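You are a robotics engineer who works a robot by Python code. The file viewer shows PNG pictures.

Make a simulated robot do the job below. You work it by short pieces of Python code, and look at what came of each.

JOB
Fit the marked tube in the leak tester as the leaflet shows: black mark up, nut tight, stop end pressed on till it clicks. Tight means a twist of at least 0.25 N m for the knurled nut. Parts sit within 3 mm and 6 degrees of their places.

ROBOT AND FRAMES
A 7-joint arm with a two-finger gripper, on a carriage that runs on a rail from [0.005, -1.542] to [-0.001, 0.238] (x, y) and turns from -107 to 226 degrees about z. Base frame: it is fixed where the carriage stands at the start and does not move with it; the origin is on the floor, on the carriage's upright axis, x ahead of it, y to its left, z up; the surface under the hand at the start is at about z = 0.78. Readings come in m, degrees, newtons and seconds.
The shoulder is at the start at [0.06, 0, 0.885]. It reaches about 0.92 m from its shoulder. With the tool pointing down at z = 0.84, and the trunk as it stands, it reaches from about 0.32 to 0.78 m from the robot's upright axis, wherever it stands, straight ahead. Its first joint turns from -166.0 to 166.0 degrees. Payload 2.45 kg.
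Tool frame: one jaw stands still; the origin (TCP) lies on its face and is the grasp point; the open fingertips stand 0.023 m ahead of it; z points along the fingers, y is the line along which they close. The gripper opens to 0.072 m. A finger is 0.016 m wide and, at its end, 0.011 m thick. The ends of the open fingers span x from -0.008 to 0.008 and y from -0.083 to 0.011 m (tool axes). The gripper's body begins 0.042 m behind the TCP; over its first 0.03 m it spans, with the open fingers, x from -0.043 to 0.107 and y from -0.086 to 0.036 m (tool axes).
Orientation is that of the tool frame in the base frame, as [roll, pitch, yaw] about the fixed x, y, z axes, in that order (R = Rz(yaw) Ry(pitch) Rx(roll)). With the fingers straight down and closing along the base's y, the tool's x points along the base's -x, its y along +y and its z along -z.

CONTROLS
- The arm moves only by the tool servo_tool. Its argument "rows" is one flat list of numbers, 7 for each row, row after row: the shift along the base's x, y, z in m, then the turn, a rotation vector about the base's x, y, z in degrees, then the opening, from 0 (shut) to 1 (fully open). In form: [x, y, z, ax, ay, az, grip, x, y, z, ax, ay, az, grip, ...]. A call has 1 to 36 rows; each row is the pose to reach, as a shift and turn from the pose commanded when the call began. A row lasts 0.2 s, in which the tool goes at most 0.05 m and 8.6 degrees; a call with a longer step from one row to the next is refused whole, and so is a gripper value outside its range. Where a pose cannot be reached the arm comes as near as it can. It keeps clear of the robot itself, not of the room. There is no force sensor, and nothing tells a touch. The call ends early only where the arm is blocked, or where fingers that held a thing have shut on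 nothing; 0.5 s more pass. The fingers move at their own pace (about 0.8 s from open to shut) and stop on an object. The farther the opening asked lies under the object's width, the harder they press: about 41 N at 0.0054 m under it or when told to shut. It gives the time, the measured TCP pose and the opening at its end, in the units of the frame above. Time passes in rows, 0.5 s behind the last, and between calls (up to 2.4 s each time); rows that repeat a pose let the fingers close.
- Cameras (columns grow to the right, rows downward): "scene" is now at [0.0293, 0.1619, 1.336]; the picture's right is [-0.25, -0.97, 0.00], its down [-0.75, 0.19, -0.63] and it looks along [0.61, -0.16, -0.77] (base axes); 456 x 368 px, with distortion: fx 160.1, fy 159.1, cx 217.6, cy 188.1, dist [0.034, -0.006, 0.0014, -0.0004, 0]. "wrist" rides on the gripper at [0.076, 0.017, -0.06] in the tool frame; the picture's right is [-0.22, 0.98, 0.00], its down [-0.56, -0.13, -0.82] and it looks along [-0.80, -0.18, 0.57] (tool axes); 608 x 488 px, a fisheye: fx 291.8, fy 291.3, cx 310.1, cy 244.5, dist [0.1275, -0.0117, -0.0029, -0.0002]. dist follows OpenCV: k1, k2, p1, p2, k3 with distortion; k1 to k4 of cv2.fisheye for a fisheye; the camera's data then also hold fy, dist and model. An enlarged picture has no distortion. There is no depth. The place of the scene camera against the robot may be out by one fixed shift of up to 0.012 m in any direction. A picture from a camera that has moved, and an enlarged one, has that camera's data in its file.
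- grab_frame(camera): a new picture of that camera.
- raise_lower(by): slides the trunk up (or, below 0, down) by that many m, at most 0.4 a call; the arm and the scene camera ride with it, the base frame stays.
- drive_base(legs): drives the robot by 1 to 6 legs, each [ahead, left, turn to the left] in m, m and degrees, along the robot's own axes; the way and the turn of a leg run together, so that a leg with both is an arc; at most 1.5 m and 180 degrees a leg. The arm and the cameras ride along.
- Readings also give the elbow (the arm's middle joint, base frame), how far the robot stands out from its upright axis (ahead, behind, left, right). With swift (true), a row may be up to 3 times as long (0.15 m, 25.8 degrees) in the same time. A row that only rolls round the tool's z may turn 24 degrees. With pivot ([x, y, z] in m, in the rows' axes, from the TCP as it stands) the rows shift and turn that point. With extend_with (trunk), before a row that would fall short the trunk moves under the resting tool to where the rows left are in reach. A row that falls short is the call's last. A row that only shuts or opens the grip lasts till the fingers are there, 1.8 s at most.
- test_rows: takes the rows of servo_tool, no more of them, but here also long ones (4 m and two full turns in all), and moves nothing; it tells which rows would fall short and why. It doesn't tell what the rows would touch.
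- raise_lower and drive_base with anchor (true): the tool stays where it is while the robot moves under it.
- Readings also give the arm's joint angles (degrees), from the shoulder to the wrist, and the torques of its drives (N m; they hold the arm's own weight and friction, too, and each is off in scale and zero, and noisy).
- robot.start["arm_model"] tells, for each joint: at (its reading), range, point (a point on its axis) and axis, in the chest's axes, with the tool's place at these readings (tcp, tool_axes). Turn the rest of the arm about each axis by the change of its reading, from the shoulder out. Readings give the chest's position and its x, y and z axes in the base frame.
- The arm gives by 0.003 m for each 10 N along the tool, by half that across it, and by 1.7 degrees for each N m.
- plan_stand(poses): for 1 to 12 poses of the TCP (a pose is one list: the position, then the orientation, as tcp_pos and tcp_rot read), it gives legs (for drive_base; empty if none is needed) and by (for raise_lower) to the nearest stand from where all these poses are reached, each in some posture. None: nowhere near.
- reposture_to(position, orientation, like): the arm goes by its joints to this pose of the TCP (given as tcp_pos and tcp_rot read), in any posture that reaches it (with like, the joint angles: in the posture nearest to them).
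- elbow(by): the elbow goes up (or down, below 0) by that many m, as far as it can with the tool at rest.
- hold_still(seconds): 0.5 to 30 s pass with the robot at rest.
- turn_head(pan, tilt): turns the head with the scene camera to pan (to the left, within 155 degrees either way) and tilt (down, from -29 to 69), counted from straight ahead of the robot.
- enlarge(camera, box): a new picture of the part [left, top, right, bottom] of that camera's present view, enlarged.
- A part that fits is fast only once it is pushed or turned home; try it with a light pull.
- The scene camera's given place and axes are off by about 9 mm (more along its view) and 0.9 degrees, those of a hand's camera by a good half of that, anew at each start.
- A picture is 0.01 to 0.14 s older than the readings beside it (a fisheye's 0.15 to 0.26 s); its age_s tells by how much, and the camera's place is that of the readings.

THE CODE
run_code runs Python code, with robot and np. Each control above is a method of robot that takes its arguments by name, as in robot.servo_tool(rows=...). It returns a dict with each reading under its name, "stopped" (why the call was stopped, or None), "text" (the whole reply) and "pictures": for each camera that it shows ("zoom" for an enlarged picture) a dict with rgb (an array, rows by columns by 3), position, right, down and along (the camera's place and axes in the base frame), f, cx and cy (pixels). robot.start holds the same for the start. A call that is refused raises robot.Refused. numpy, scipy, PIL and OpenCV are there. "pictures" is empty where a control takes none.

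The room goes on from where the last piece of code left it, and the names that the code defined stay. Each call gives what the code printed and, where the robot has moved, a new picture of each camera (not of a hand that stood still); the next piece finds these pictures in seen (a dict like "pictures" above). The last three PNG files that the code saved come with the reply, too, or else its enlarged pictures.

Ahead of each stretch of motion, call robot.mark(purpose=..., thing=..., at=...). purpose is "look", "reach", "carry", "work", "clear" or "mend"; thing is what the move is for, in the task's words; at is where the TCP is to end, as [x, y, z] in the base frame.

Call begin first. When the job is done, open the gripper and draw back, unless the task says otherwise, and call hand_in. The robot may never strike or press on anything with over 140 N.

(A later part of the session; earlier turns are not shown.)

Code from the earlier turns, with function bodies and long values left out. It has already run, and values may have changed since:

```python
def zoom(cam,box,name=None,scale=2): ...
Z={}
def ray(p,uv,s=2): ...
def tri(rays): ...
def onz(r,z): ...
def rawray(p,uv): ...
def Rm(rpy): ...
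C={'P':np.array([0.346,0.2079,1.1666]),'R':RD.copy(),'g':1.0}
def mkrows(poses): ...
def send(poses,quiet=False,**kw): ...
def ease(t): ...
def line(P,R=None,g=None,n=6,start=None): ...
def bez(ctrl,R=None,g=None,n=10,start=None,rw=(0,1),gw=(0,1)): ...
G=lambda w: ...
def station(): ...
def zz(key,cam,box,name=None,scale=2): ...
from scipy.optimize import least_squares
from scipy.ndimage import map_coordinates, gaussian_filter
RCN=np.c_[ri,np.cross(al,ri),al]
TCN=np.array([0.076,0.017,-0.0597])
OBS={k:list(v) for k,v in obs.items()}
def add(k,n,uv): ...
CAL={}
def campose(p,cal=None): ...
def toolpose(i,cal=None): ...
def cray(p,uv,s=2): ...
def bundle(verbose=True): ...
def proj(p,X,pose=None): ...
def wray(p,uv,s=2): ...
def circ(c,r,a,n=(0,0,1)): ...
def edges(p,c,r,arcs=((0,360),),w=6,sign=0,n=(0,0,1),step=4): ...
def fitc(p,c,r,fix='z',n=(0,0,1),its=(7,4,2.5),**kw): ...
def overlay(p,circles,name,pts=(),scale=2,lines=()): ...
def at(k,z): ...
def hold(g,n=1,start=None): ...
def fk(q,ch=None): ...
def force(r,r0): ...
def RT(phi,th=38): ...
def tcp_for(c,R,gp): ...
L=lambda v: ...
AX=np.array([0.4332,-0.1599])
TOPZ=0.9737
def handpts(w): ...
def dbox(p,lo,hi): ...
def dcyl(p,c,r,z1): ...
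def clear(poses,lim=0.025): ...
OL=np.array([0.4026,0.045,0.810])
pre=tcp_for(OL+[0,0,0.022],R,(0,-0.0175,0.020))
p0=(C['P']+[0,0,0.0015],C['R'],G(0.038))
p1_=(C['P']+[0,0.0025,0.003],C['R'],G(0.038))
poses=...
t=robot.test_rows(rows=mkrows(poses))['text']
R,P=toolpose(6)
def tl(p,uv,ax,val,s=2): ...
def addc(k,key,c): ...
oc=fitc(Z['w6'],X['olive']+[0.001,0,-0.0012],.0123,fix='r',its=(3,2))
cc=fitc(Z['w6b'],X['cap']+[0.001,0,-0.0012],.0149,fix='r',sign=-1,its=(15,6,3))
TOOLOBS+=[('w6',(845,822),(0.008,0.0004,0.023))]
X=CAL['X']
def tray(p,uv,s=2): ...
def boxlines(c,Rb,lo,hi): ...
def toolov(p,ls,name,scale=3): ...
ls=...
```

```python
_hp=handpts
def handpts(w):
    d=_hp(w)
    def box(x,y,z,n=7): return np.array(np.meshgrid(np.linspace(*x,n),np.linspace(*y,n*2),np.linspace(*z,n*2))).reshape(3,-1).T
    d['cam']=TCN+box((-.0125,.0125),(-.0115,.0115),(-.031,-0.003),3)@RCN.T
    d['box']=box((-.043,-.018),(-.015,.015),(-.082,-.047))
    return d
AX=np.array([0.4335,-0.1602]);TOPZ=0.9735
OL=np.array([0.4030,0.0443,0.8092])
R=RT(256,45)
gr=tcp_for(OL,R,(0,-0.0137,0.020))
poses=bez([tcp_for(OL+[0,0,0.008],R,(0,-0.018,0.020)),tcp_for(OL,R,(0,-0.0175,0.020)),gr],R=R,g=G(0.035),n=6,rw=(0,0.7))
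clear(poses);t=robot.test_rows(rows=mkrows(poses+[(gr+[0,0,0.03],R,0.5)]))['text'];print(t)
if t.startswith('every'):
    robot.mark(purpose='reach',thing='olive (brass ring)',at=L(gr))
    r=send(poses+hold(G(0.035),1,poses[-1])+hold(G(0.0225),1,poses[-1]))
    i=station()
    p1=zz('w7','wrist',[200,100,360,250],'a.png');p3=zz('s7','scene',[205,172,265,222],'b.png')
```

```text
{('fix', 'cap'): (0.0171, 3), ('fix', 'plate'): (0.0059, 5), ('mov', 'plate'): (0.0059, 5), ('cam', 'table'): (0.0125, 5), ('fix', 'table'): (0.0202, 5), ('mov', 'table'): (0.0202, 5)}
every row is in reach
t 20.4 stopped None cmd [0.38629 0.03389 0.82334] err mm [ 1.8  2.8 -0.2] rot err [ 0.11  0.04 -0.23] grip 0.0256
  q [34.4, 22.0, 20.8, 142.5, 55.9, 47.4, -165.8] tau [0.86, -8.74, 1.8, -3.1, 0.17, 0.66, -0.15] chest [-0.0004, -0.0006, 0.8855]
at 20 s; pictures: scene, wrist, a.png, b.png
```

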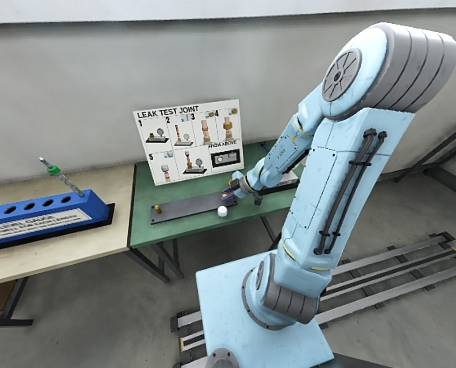

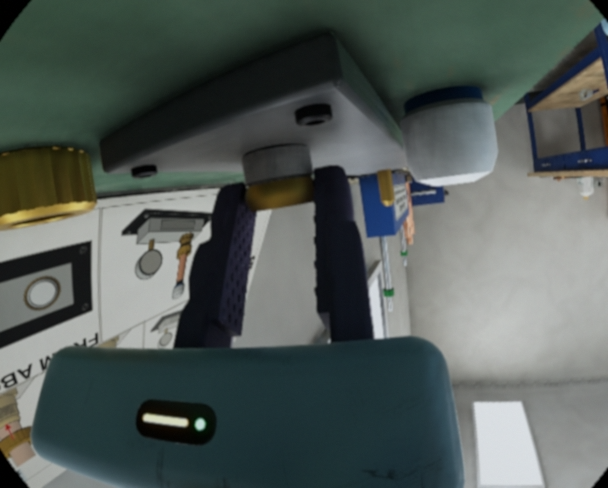

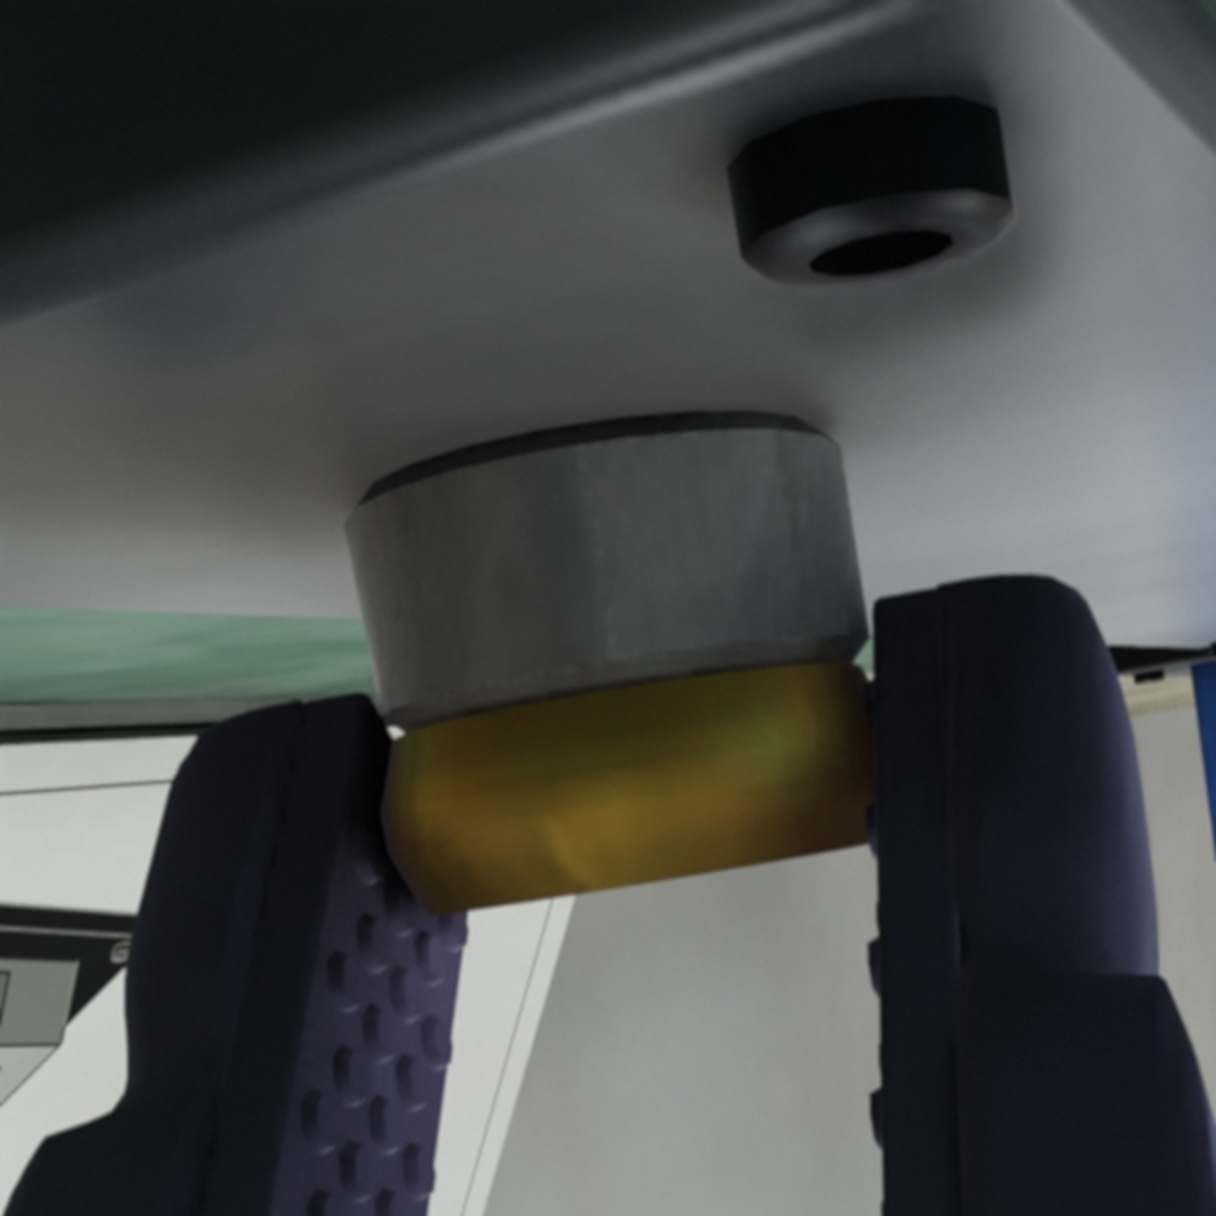

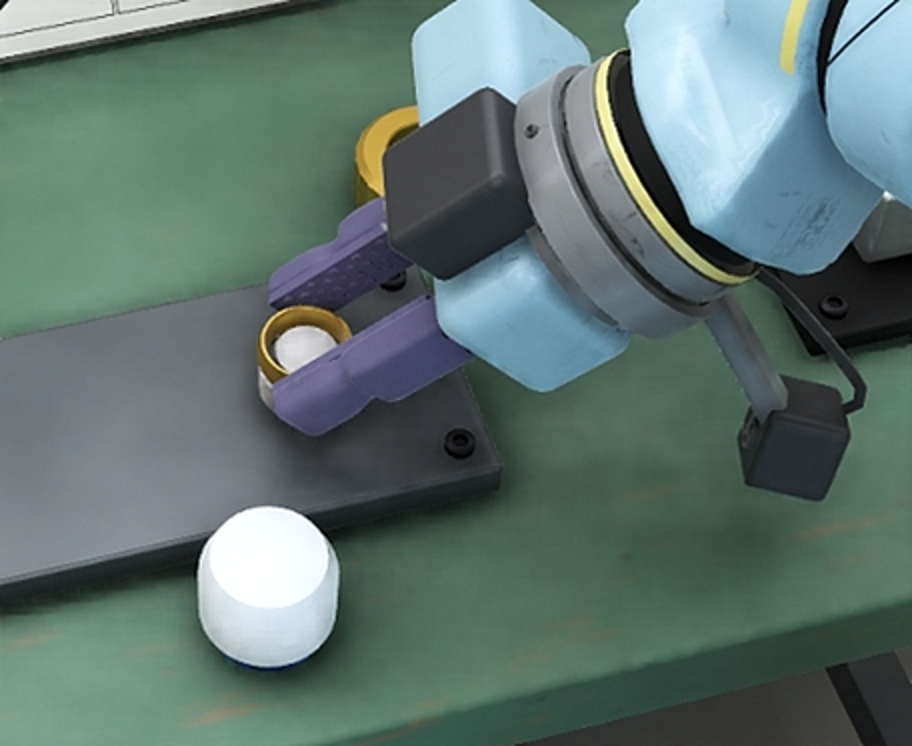

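```python
add('scrFR','w7',(881,253));add('leafTL','w7',(0,0)) if False else None
pa=zz('w7a','wrist',[60,20,420,260],'c.png')
R,P=toolpose(7)
for uv in [(268,281),(272,306)]: print('mov tip',uv,tl(Z['s7'],uv,2,0.023))
oc=fitc(Z['s7'],X['olive'],.0124,fix='zr',sign=-1,its=(3,2),arcs=((-60,120),));print(oc[:3])
o=oc[0]
overlay(Z['w7'],[(o,.0123),(o-[0,0,.0045],.0137),(o-[0,0,.009],.0123),(X['scrFR'],.0023)],'a.png')
fing=lambda w:boxlines(np.zeros(3),np.eye(3),(-.008,0.0004,-.03),(.008,.003,.023))+boxlines(np.zeros(3),np.eye(3),(-.008,-w-.003,-.03),(.008,-w-.0004,.023))
DB=boxlines(np.zeros(3),np.eye(3),(-.043,-.015,-.082),(-.018,.015,-.046))
toolov(Z['s7'],fing(.0256)+DB,'b.png')
```

```text
mov tip (268, 281) [-0.01056 -0.0343   0.023  ]
mov tip (272, 306) [-0.00934 -0.02622  0.023  ]
(array([0.40363, 0.04399, 0.81343]), 0.0124, 0.06337366974677738)
at 20 s; pictures: c.png, a.png, b.png
```

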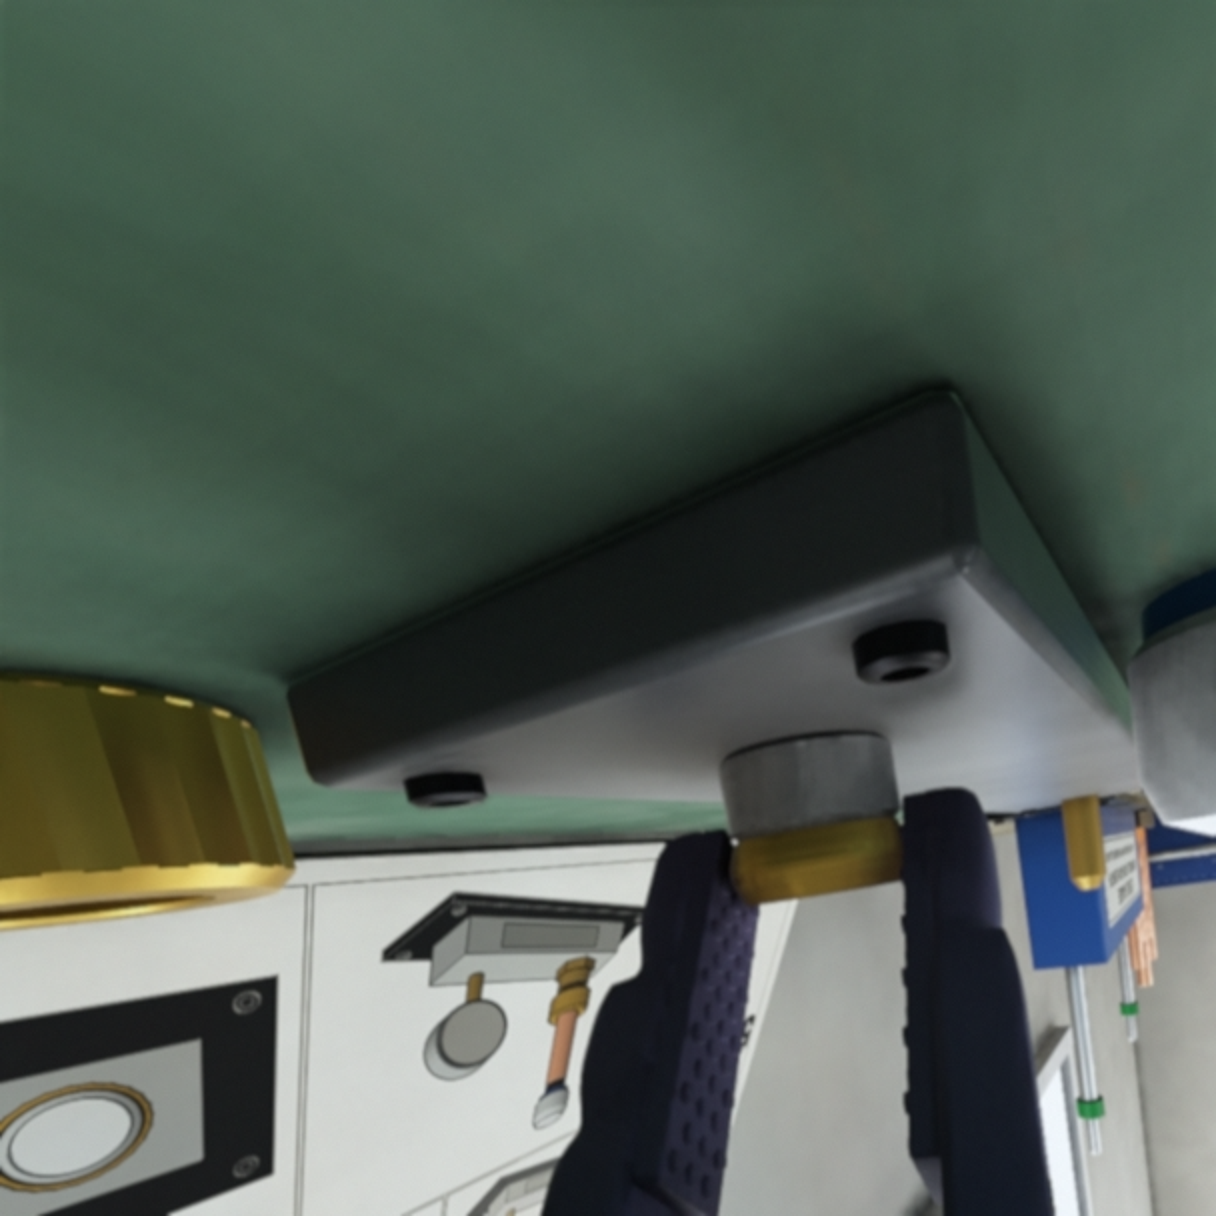

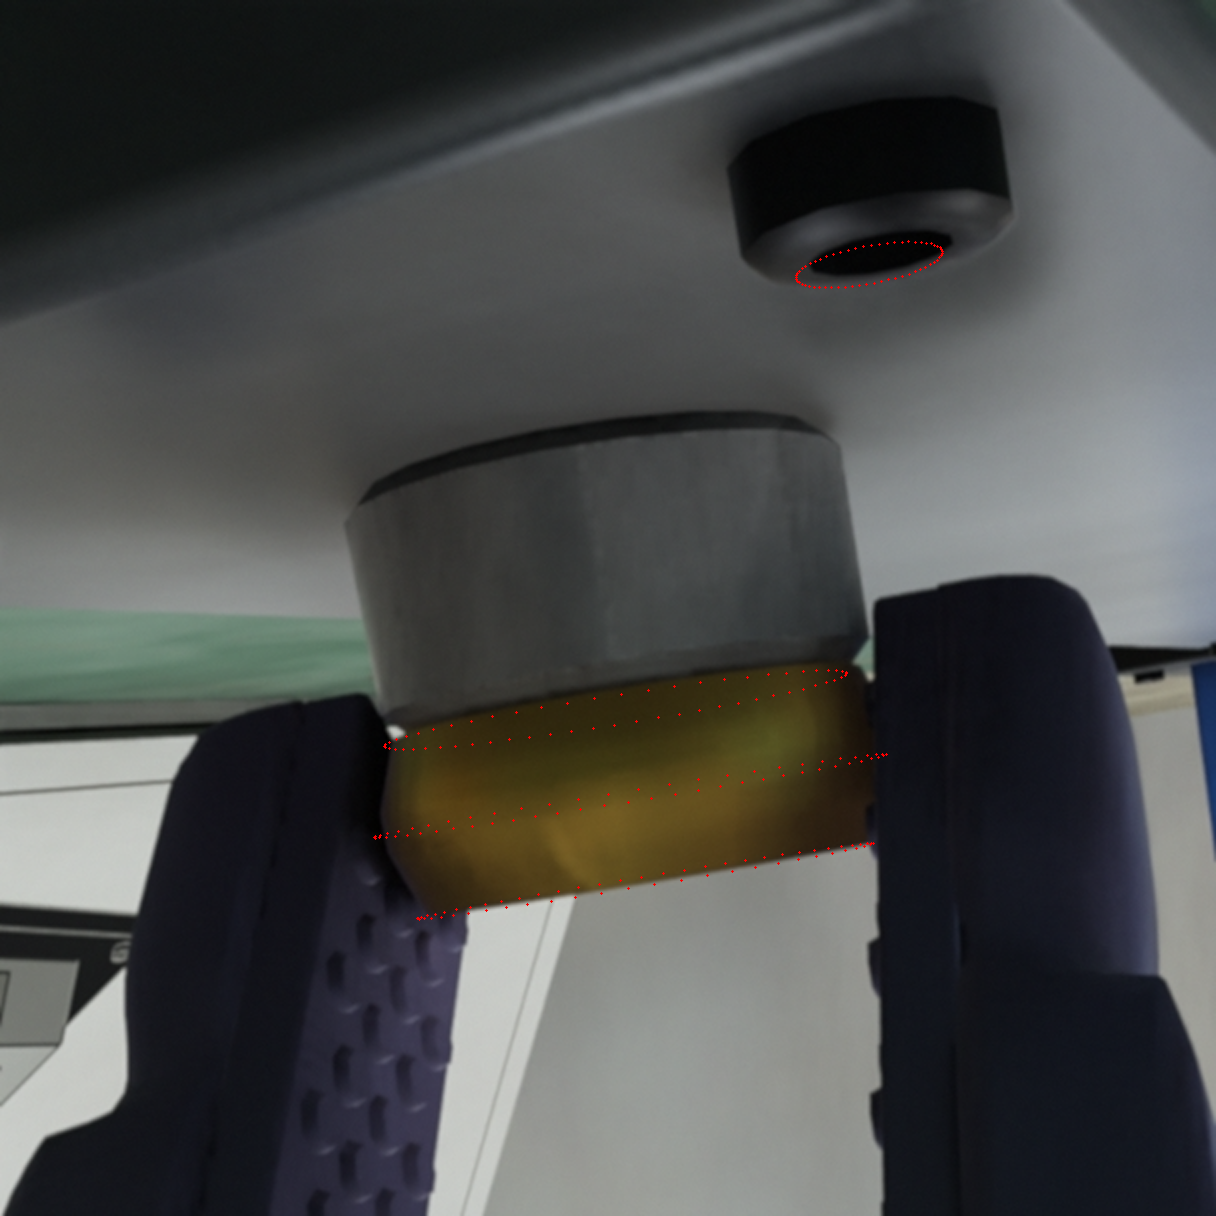

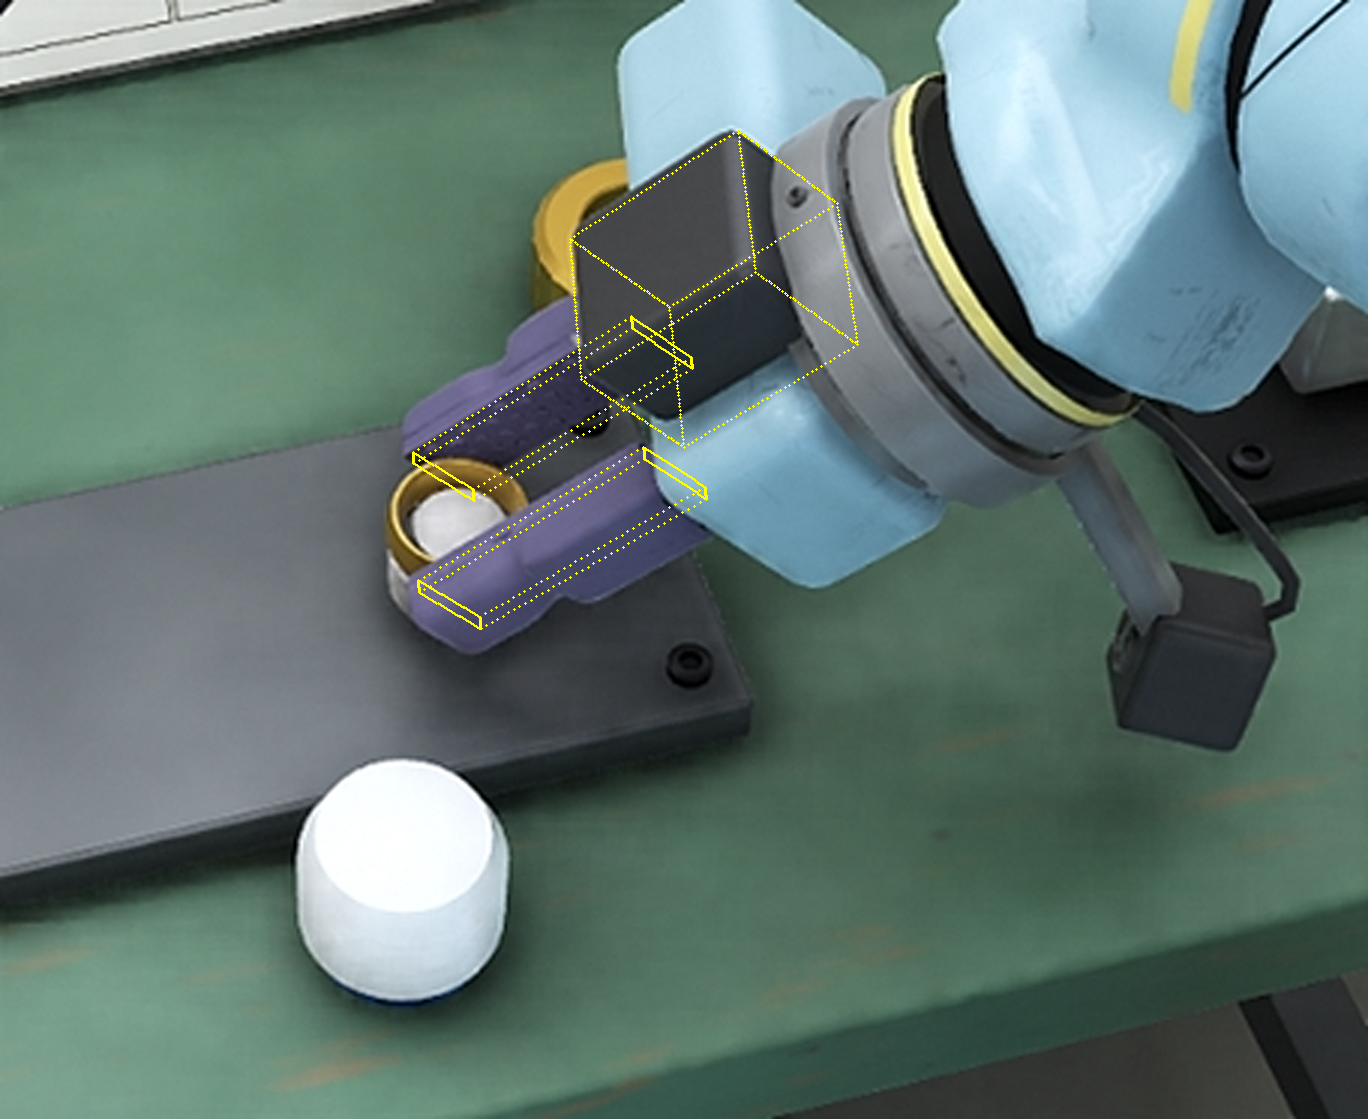

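```python
def gbez(gp,ctrl,R=None,g=None,n=10,start=None,**kw):
    gp=np.array(gp);P0_,R0_,g0=start or (C['P'],C['R'],C['g'])
    return [(P-Rr@gp,Rr,gg) for P,Rr,gg in bez(ctrl,R=R,g=g,n=n,start=(P0_+R0_@gp,R0_,g0),**kw)]
GP=np.array([0.0009,-0.0133,0.0197]);C['w']=0.0256
c0=C['P']+C['R']@GP;R=RT(200,45);c1=np.array([*AX,TOPZ+0.0145])
poses=gbez(GP,[c0+[0,0,0.07],c0+[0.0,0,0.15],c1+[0,0.11,0.04],c1+[0,0.01,0.04],c1],R=R,n=17,rw=(0.2,0.85))
clear(poses);t=robot.test_rows(rows=mkrows(poses))['text'];print(t)
print(np.round([P+Rr@GP for P,Rr,g in poses],3))
if t.startswith('every'):
    robot.mark(purpose='carry',thing='olive (brass ring)',at=L(poses[-1][0]))
    r=send(poses);i=station()
    p1=zz('w8','wrist',[190,70,350,230]);p3=zz('s8','scene',[255,125,305,167])
    cs=[([*AX,TOPZ],.011),(c1+[0,0,.0045],.0123),(c1,.0135),(c1-[0,0,.0045],.0123)]
    overlay(p1,cs,'a.png');overlay(p3,cs[:2],'b.png',scale=3)
```

```text
{('fix', 'table'): (0.0236, 0), ('fix', 'plate'): (0.0093, 0), ('fix', 'cap'): (0.0204, 0), ('mov', 'table'): (0.0236, 0), ('mov', 'plate'): (0.0093, 0), ('cam', 'table'): (0.0159, 0), ('fix', 'tube'): (0.0076, 16), ('mov', 'tube'): (0.0073, 16)}
every row is in reach
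[[ 0.402  0.044  0.812]
 [ 0.402  0.044  0.822]
 [ 0.403  0.043  0.837]
 [ 0.403  0.042  0.857]
 [ 0.404  0.038  0.88 ]
 [ 0.406  0.03   0.905]
 [ 0.409  0.017  0.931]
 [ 0.413 -0.     0.954]
 [ 0.418 -0.022  0.975]
 [ 0.422 -0.047  0.991]
 [ 0.426 -0.072  1.002]
 [ 0.429 -0.098  1.009]
 [ 0.432 -0.121  1.01 ]
 [ 0.433 -0.141  1.007]
 [ 0.433 -0.154  0.999]
 [ 0.433 -0.159  0.991]
 [ 0.434 -0.16   0.988]]
t 24.1 stopped None cmd [ 0.41646 -0.15225  1.00257] err mm [ 0.5  1.2 -0.6] rot err [0.27 0.1  0.28] grip 0.0256
  q [47.2, -2.0, 7.4, 128.3, 45.7, 53.1, -114.7] tau [0.53, -5.61, -0.05, -7.23, 0.39, 0.03, -0.17] chest [-0.0003, -0.0007, 0.8855]
at 24 s; pictures: scene, wrist, a.png, b.png
```

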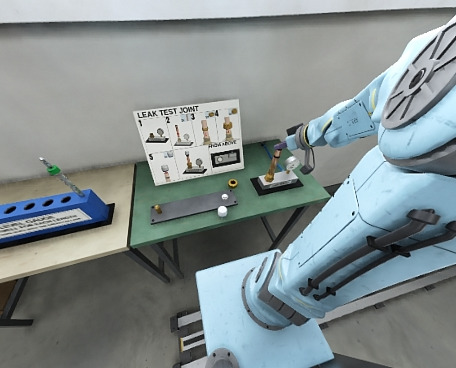

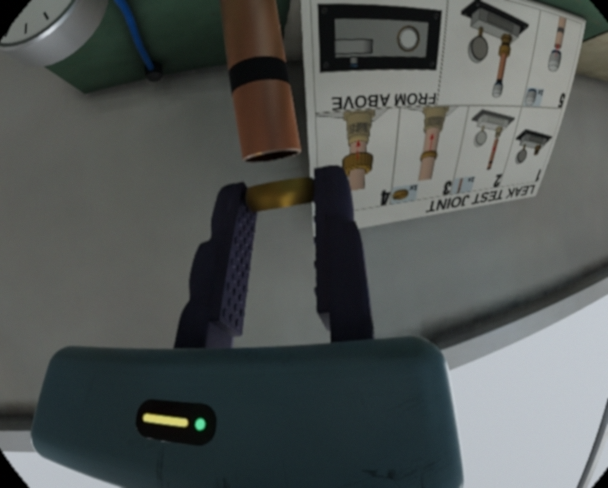

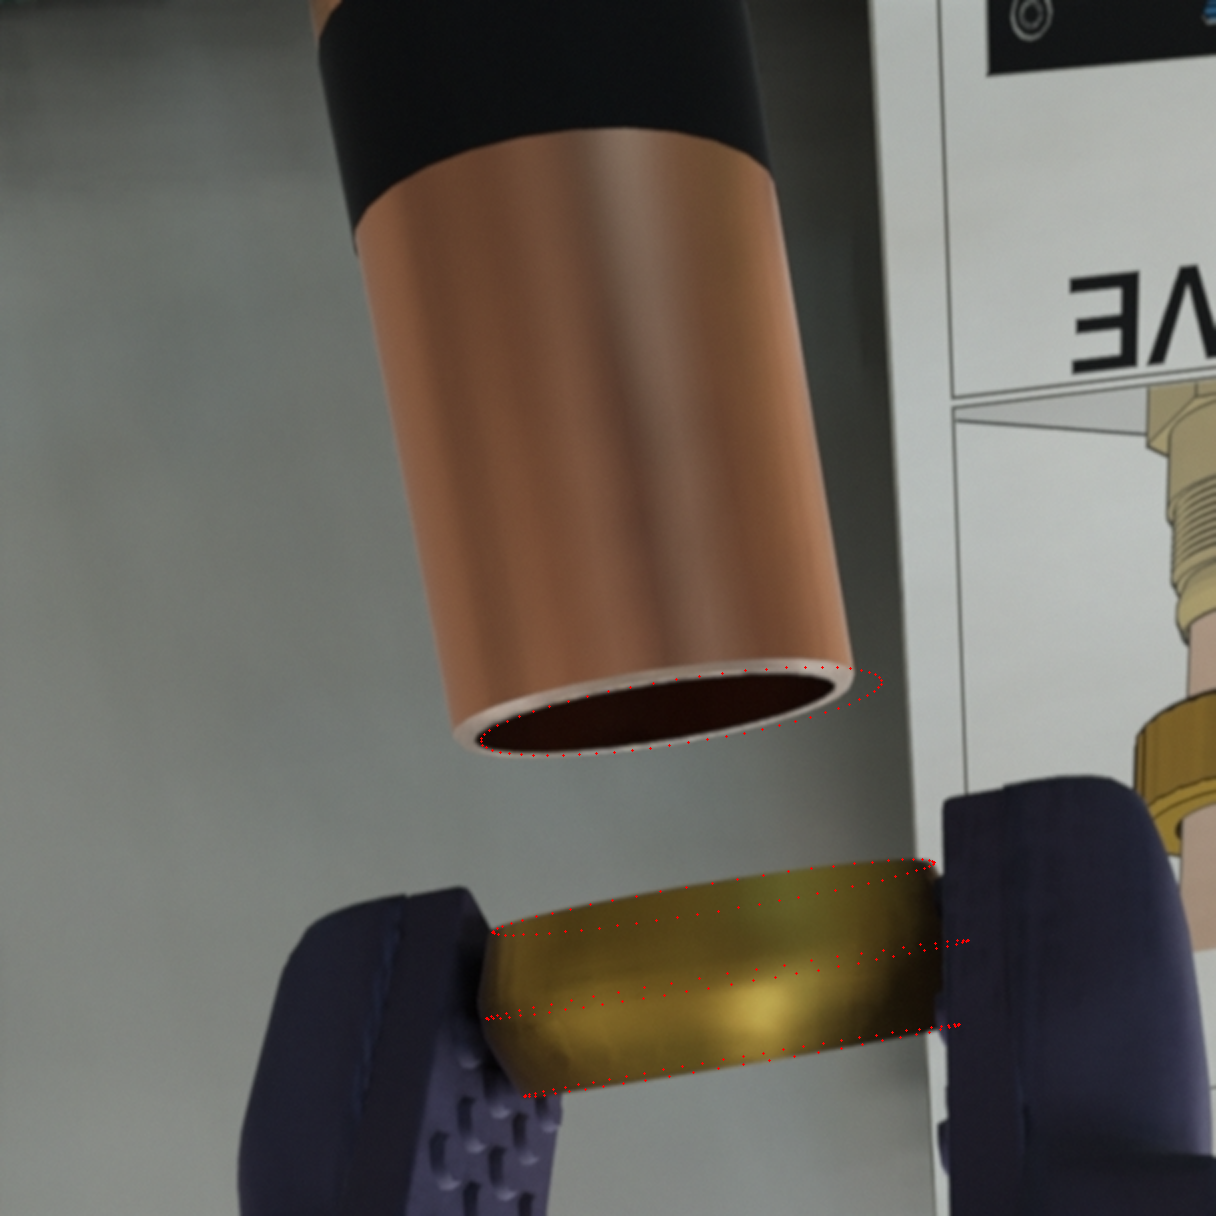

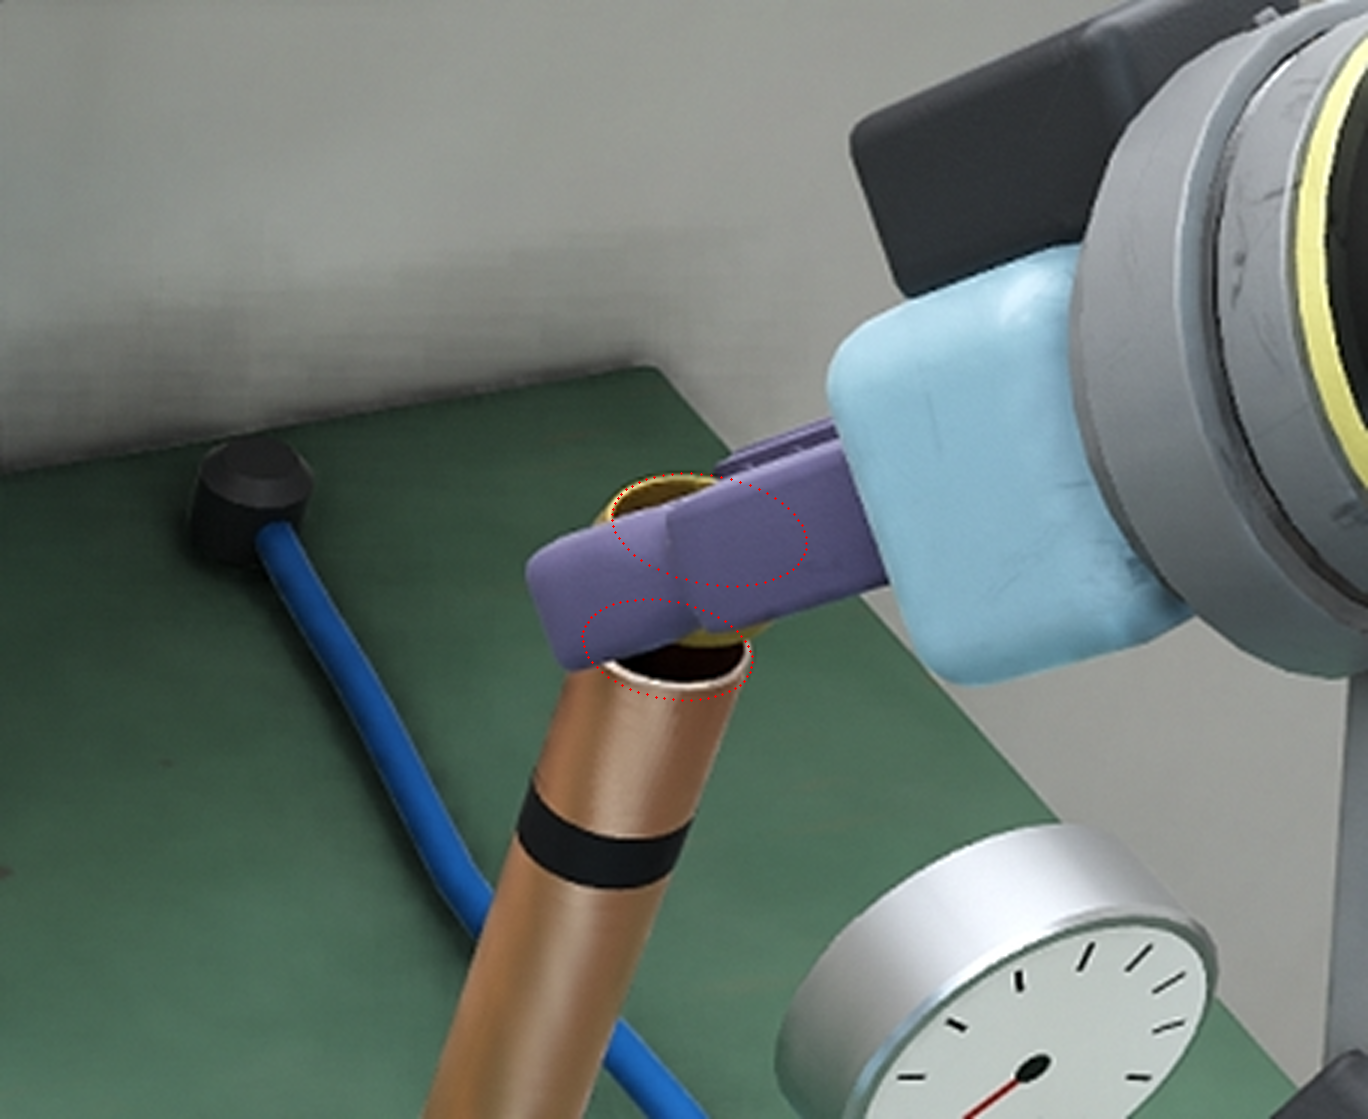

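```python
def edge_along(p,q,nn,w,sign=0):
    s=np.arange(-w,w+0.01,0.1);pts=q[:,None]+s[None,:,None]*nn[:,None]
    im=gaussian_filter(p['rgb'].astype(float),(0.8,0.8,0))
    v=np.stack([map_coordinates(im[...,k],[pts[...,1],pts[...,0]],order=3,mode='nearest') for k in range(3)],-1)
    g=np.gradient(v,axis=1);sc=np.linalg.norm(g,axis=2) if sign==0 else sign*g.sum(2)
    i=sc.argmax(1);H,W=im.shape[:2];e=pts[np.arange(len(q)),i]
    ok=(i>0)&(i<len(s)-1)&(e[:,0]>2)&(e[:,0]<W-3)&(e[:,1]>2)&(e[:,1]<H-3)
    return e[ok]
def cyl_edges(p,a,b,r,w,zr,sides=(1,-1)):
    Rc,Tc=campose(p);ax=(b-a)/np.linalg.norm(b-a);zs=np.linspace(*zr,40);cs=a+(b-a)*((zs-a[2])/(b[2]-a[2]))[:,None]
    v=Tc-a;v-=ax*(v@ax);D=np.linalg.norm(v);v/=D;t=np.cross(ax,v);out=[]
    for sg in sides:
        n=v*r/D+sg*t*np.sqrt(1-(r/D)**2);q=proj(p,cs+r*n);tt=q[-1]-q[0];tt/=np.linalg.norm(tt)
        out.append(edge_along(p,q,np.tile([tt[1],-tt[0]],(len(q),1)),w))
    return np.concatenate(out)
def fitcyl(views,a,b,r,its=(8,4,2.5),vert=False):
    a=np.array(a,float);b=np.array(b,float)
    for w in its:
        Es=[cyl_edges(v[0],a,b,r,w*(1 if v[0]['rgb'].shape[1]==456 else 2),*v[1:]) for v in views];rs=[wray(v[0],E,1) for v,E in zip(views,Es)]
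        def un(x): return (np.r_[x[:2],a[2]],np.r_[x[2:],b[2]])
        def res(x,sep=False):
            A,B=un(x);out=[]
            for o,d in rs:
                n=np.cross(d,B-A);n/=np.linalg.norm(n,axis=1)[:,None];out.append(1000*(np.abs(n@(A-o))-r))
            return out if sep else np.concatenate(out+[(x[:2]-x[2:])*(1e5 if vert else 1)])
        s=least_squares(res,np.r_[a[:2],b[:2]],loss='soft_l1',f_scale=0.15,x_scale=0.001);a,b=un(s.x)
    return a,b,[(round(float(np.median(e)),3),round(float(np.std(e)),3)) for e in res(s.x,True)],Es
p2=zz('w8t','wrist',[180,0,350,170]);p4=zz('s8t','scene',[250,145,300,187])
a,b,e,Es=fitcyl([(p2,(0.92,0.971)),(p4,(0.865,0.962))],[*AX,0.854],[*(AX+[0.001,-0.0012]),TOPZ],0.011);print(a,b,e)
a2,b2,e,_=fitcyl([(p2,(0.92,0.971))],a,b,0.011);print('wrist only',a2,b2,e)
print('top in',fitc(Z['w8'],b,0.0098,fix='r',sign=1,its=(4,3))[:3])
ot=fitc(Z['s8'],c1+[0,0,.0045],.0123,fix='zr',its=(2,2),arcs=((-35,45),));print('olive scene',ot[:3])
ob=fitc(Z['w8'],c1-[0,0,.0045],.0123,fix='r',its=(3,2),arcs=((120,260),));print('olive wrist',ob[:3],c1)
overlay(p4,[],'a.png',pts=Es[1],scale=3)
p5=zz('w8o','wrist',[235,160,330,225]);q=dict(p5);q['rgb']=np.clip(255*(p5['rgb']/255.)**0.5,0,255).astype(np.uint8)
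overlay(q,cs[1:],'b.png')
p6=zz('s8o','scene',[270,135,294,155]);overlay(p6,cs[1:]+[(b,.011)],'c.png',scale=3)
```

```text
[ 0.43642 -0.16192  0.854  ] [ 0.43541 -0.16136  0.9735 ] [(0.17, 0.112), (-0.002, 0.173)]
wrist only [ 0.43226 -0.16238  0.854  ] [ 0.43439 -0.16145  0.9735 ] [(0.018, 0.078)]
top in (array([ 0.43439, -0.16159,  0.97322]), 0.0098, 0.11149588333086297)
olive scene (array([ 0.43349, -0.15953,  0.9925 ]), 0.0123, 0.06349036891129499)
olive wrist (array([ 0.43498, -0.16015,  0.98335]), 0.0123, 0.012612066770662303) [ 0.4335 -0.1602  0.988 ]
at 24 s; pictures: a.png, b.png, c.png
```

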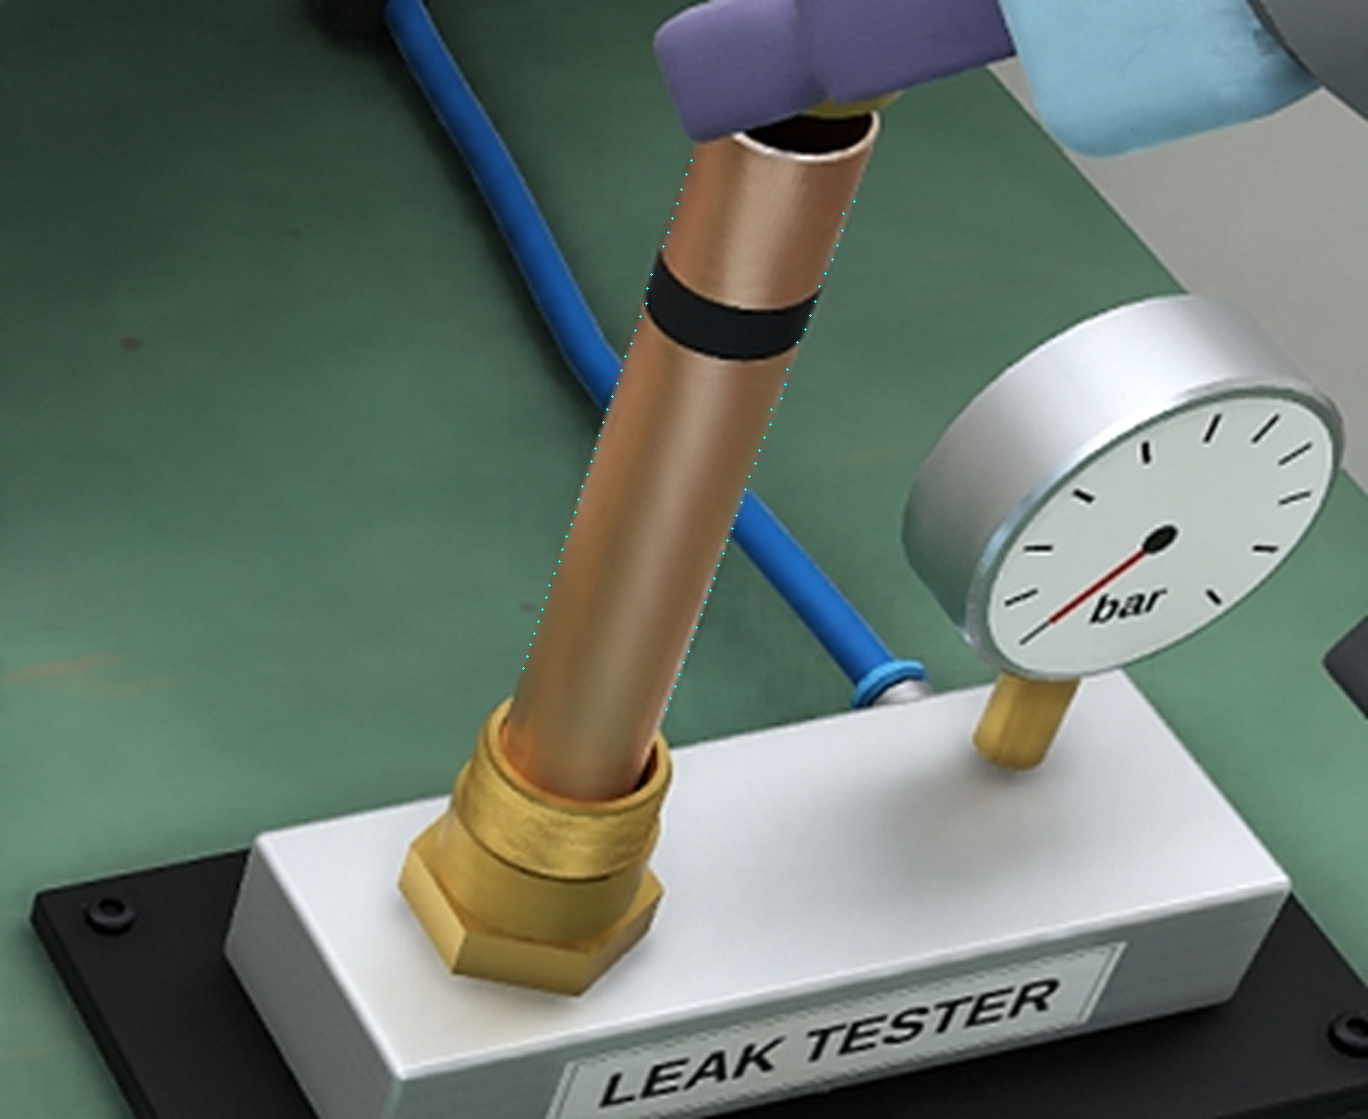

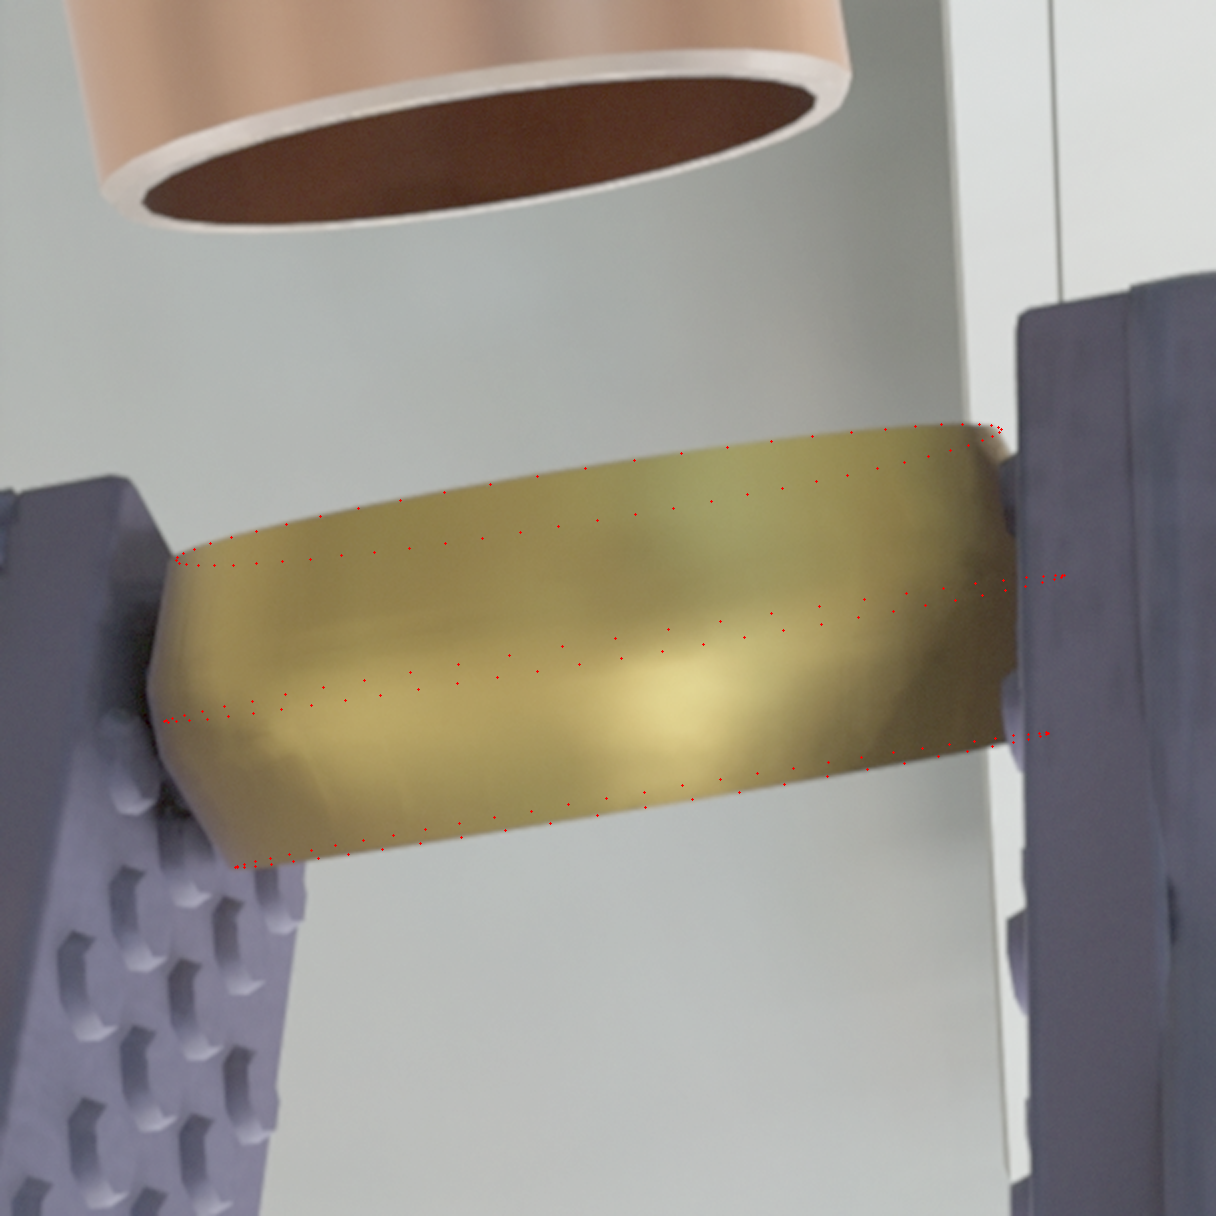

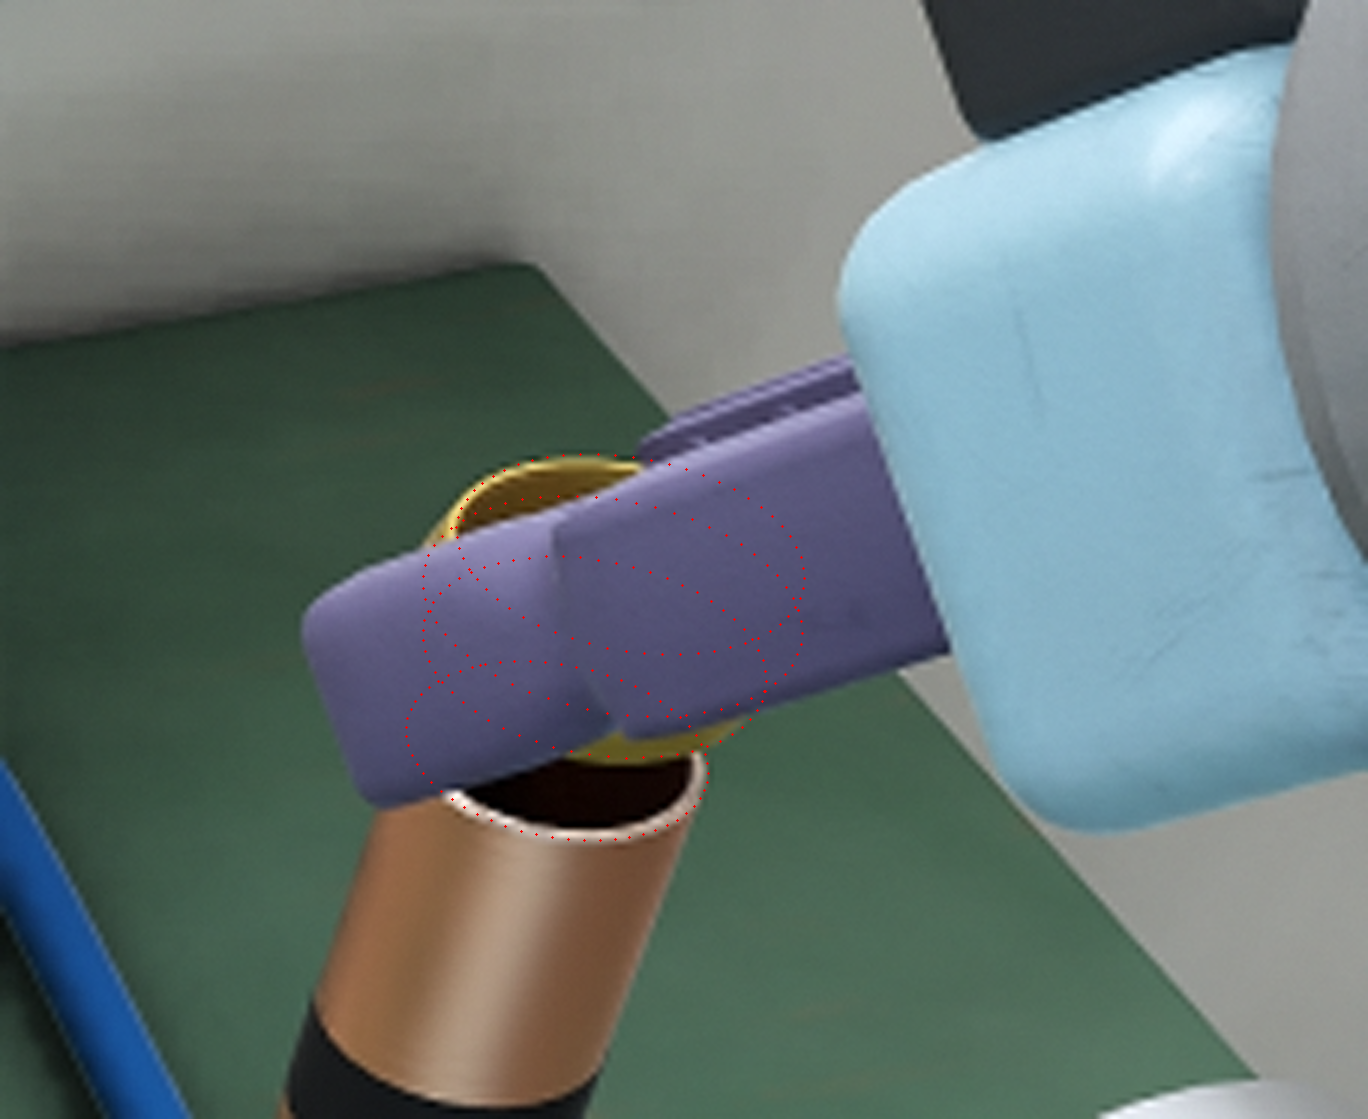

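```python
tgt=C['P']+[0.0012,-0.0011,-0.0085]
robot.mark(purpose='carry',thing='olive (brass ring)',at=L(tgt))
r=send(bez([tgt+[0,0,0.004],tgt],n=3));i=station();r0=r
c1=C['P']+C['R']@GP
p2=zz('w9t','wrist',[180,10,355,190]);p4=zz('s9t','scene',[255,138,305,180])
a,b,e,Es=fitcyl([(p2,(0.92,0.969)),(p4,(0.865,0.952))],a,b,0.011,vert=True);print(a,b,e,c1)
a2,b2,e,_=fitcyl([(p2,(0.92,0.969))],a,b,0.011);print('wrist only',a2,b2,e)
cs=[(c1+[0,0,.0045],.0123),(c1,.0135),(c1-[0,0,.0045],.0123)]
p5=zz('w9o','wrist',[235,160,330,225]);q=dict(p5);q['rgb']=np.clip(255*(p5['rgb']/255.)**0.5,0,255).astype(np.uint8)
cb=[(np.r_[b[:2],c1[2]+dz],rr) for dz,rr in((.0045,.0123),(0,.0137),(-.0045,.0123))]
overlay(q,cb,'b.png')
p6=zz('s9o','scene',[268,137,292,157]);overlay(p6,cb,'c.png',scale=3)
```

```text
t 25.1 stopped None cmd [ 0.41766 -0.15335  0.99407] err mm [ 2.7  0.1 -0.9] rot err [ 0.23 -0.02  0.21] grip 0.0256
  q [47.0, -1.0, 7.4, 129.0, 47.4, 51.8, -116.3] tau [0.66, -5.72, 0.1, -7.08, 0.35, 0.12, -0.17] chest [-0.0004, -0.0006, 0.8855]
[ 0.43492 -0.16063  0.854  ] [ 0.43492 -0.16063  0.9735 ] [(0.18, 0.108), (-0.048, 0.132)] [ 0.4347 -0.1613  0.9795]
wrist only [ 0.43184 -0.1614   0.854  ] [ 0.43329 -0.1607   0.9735 ] [(0.014, 0.099)]
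at 25 s; pictures: scene, wrist, b.png, c.png
```

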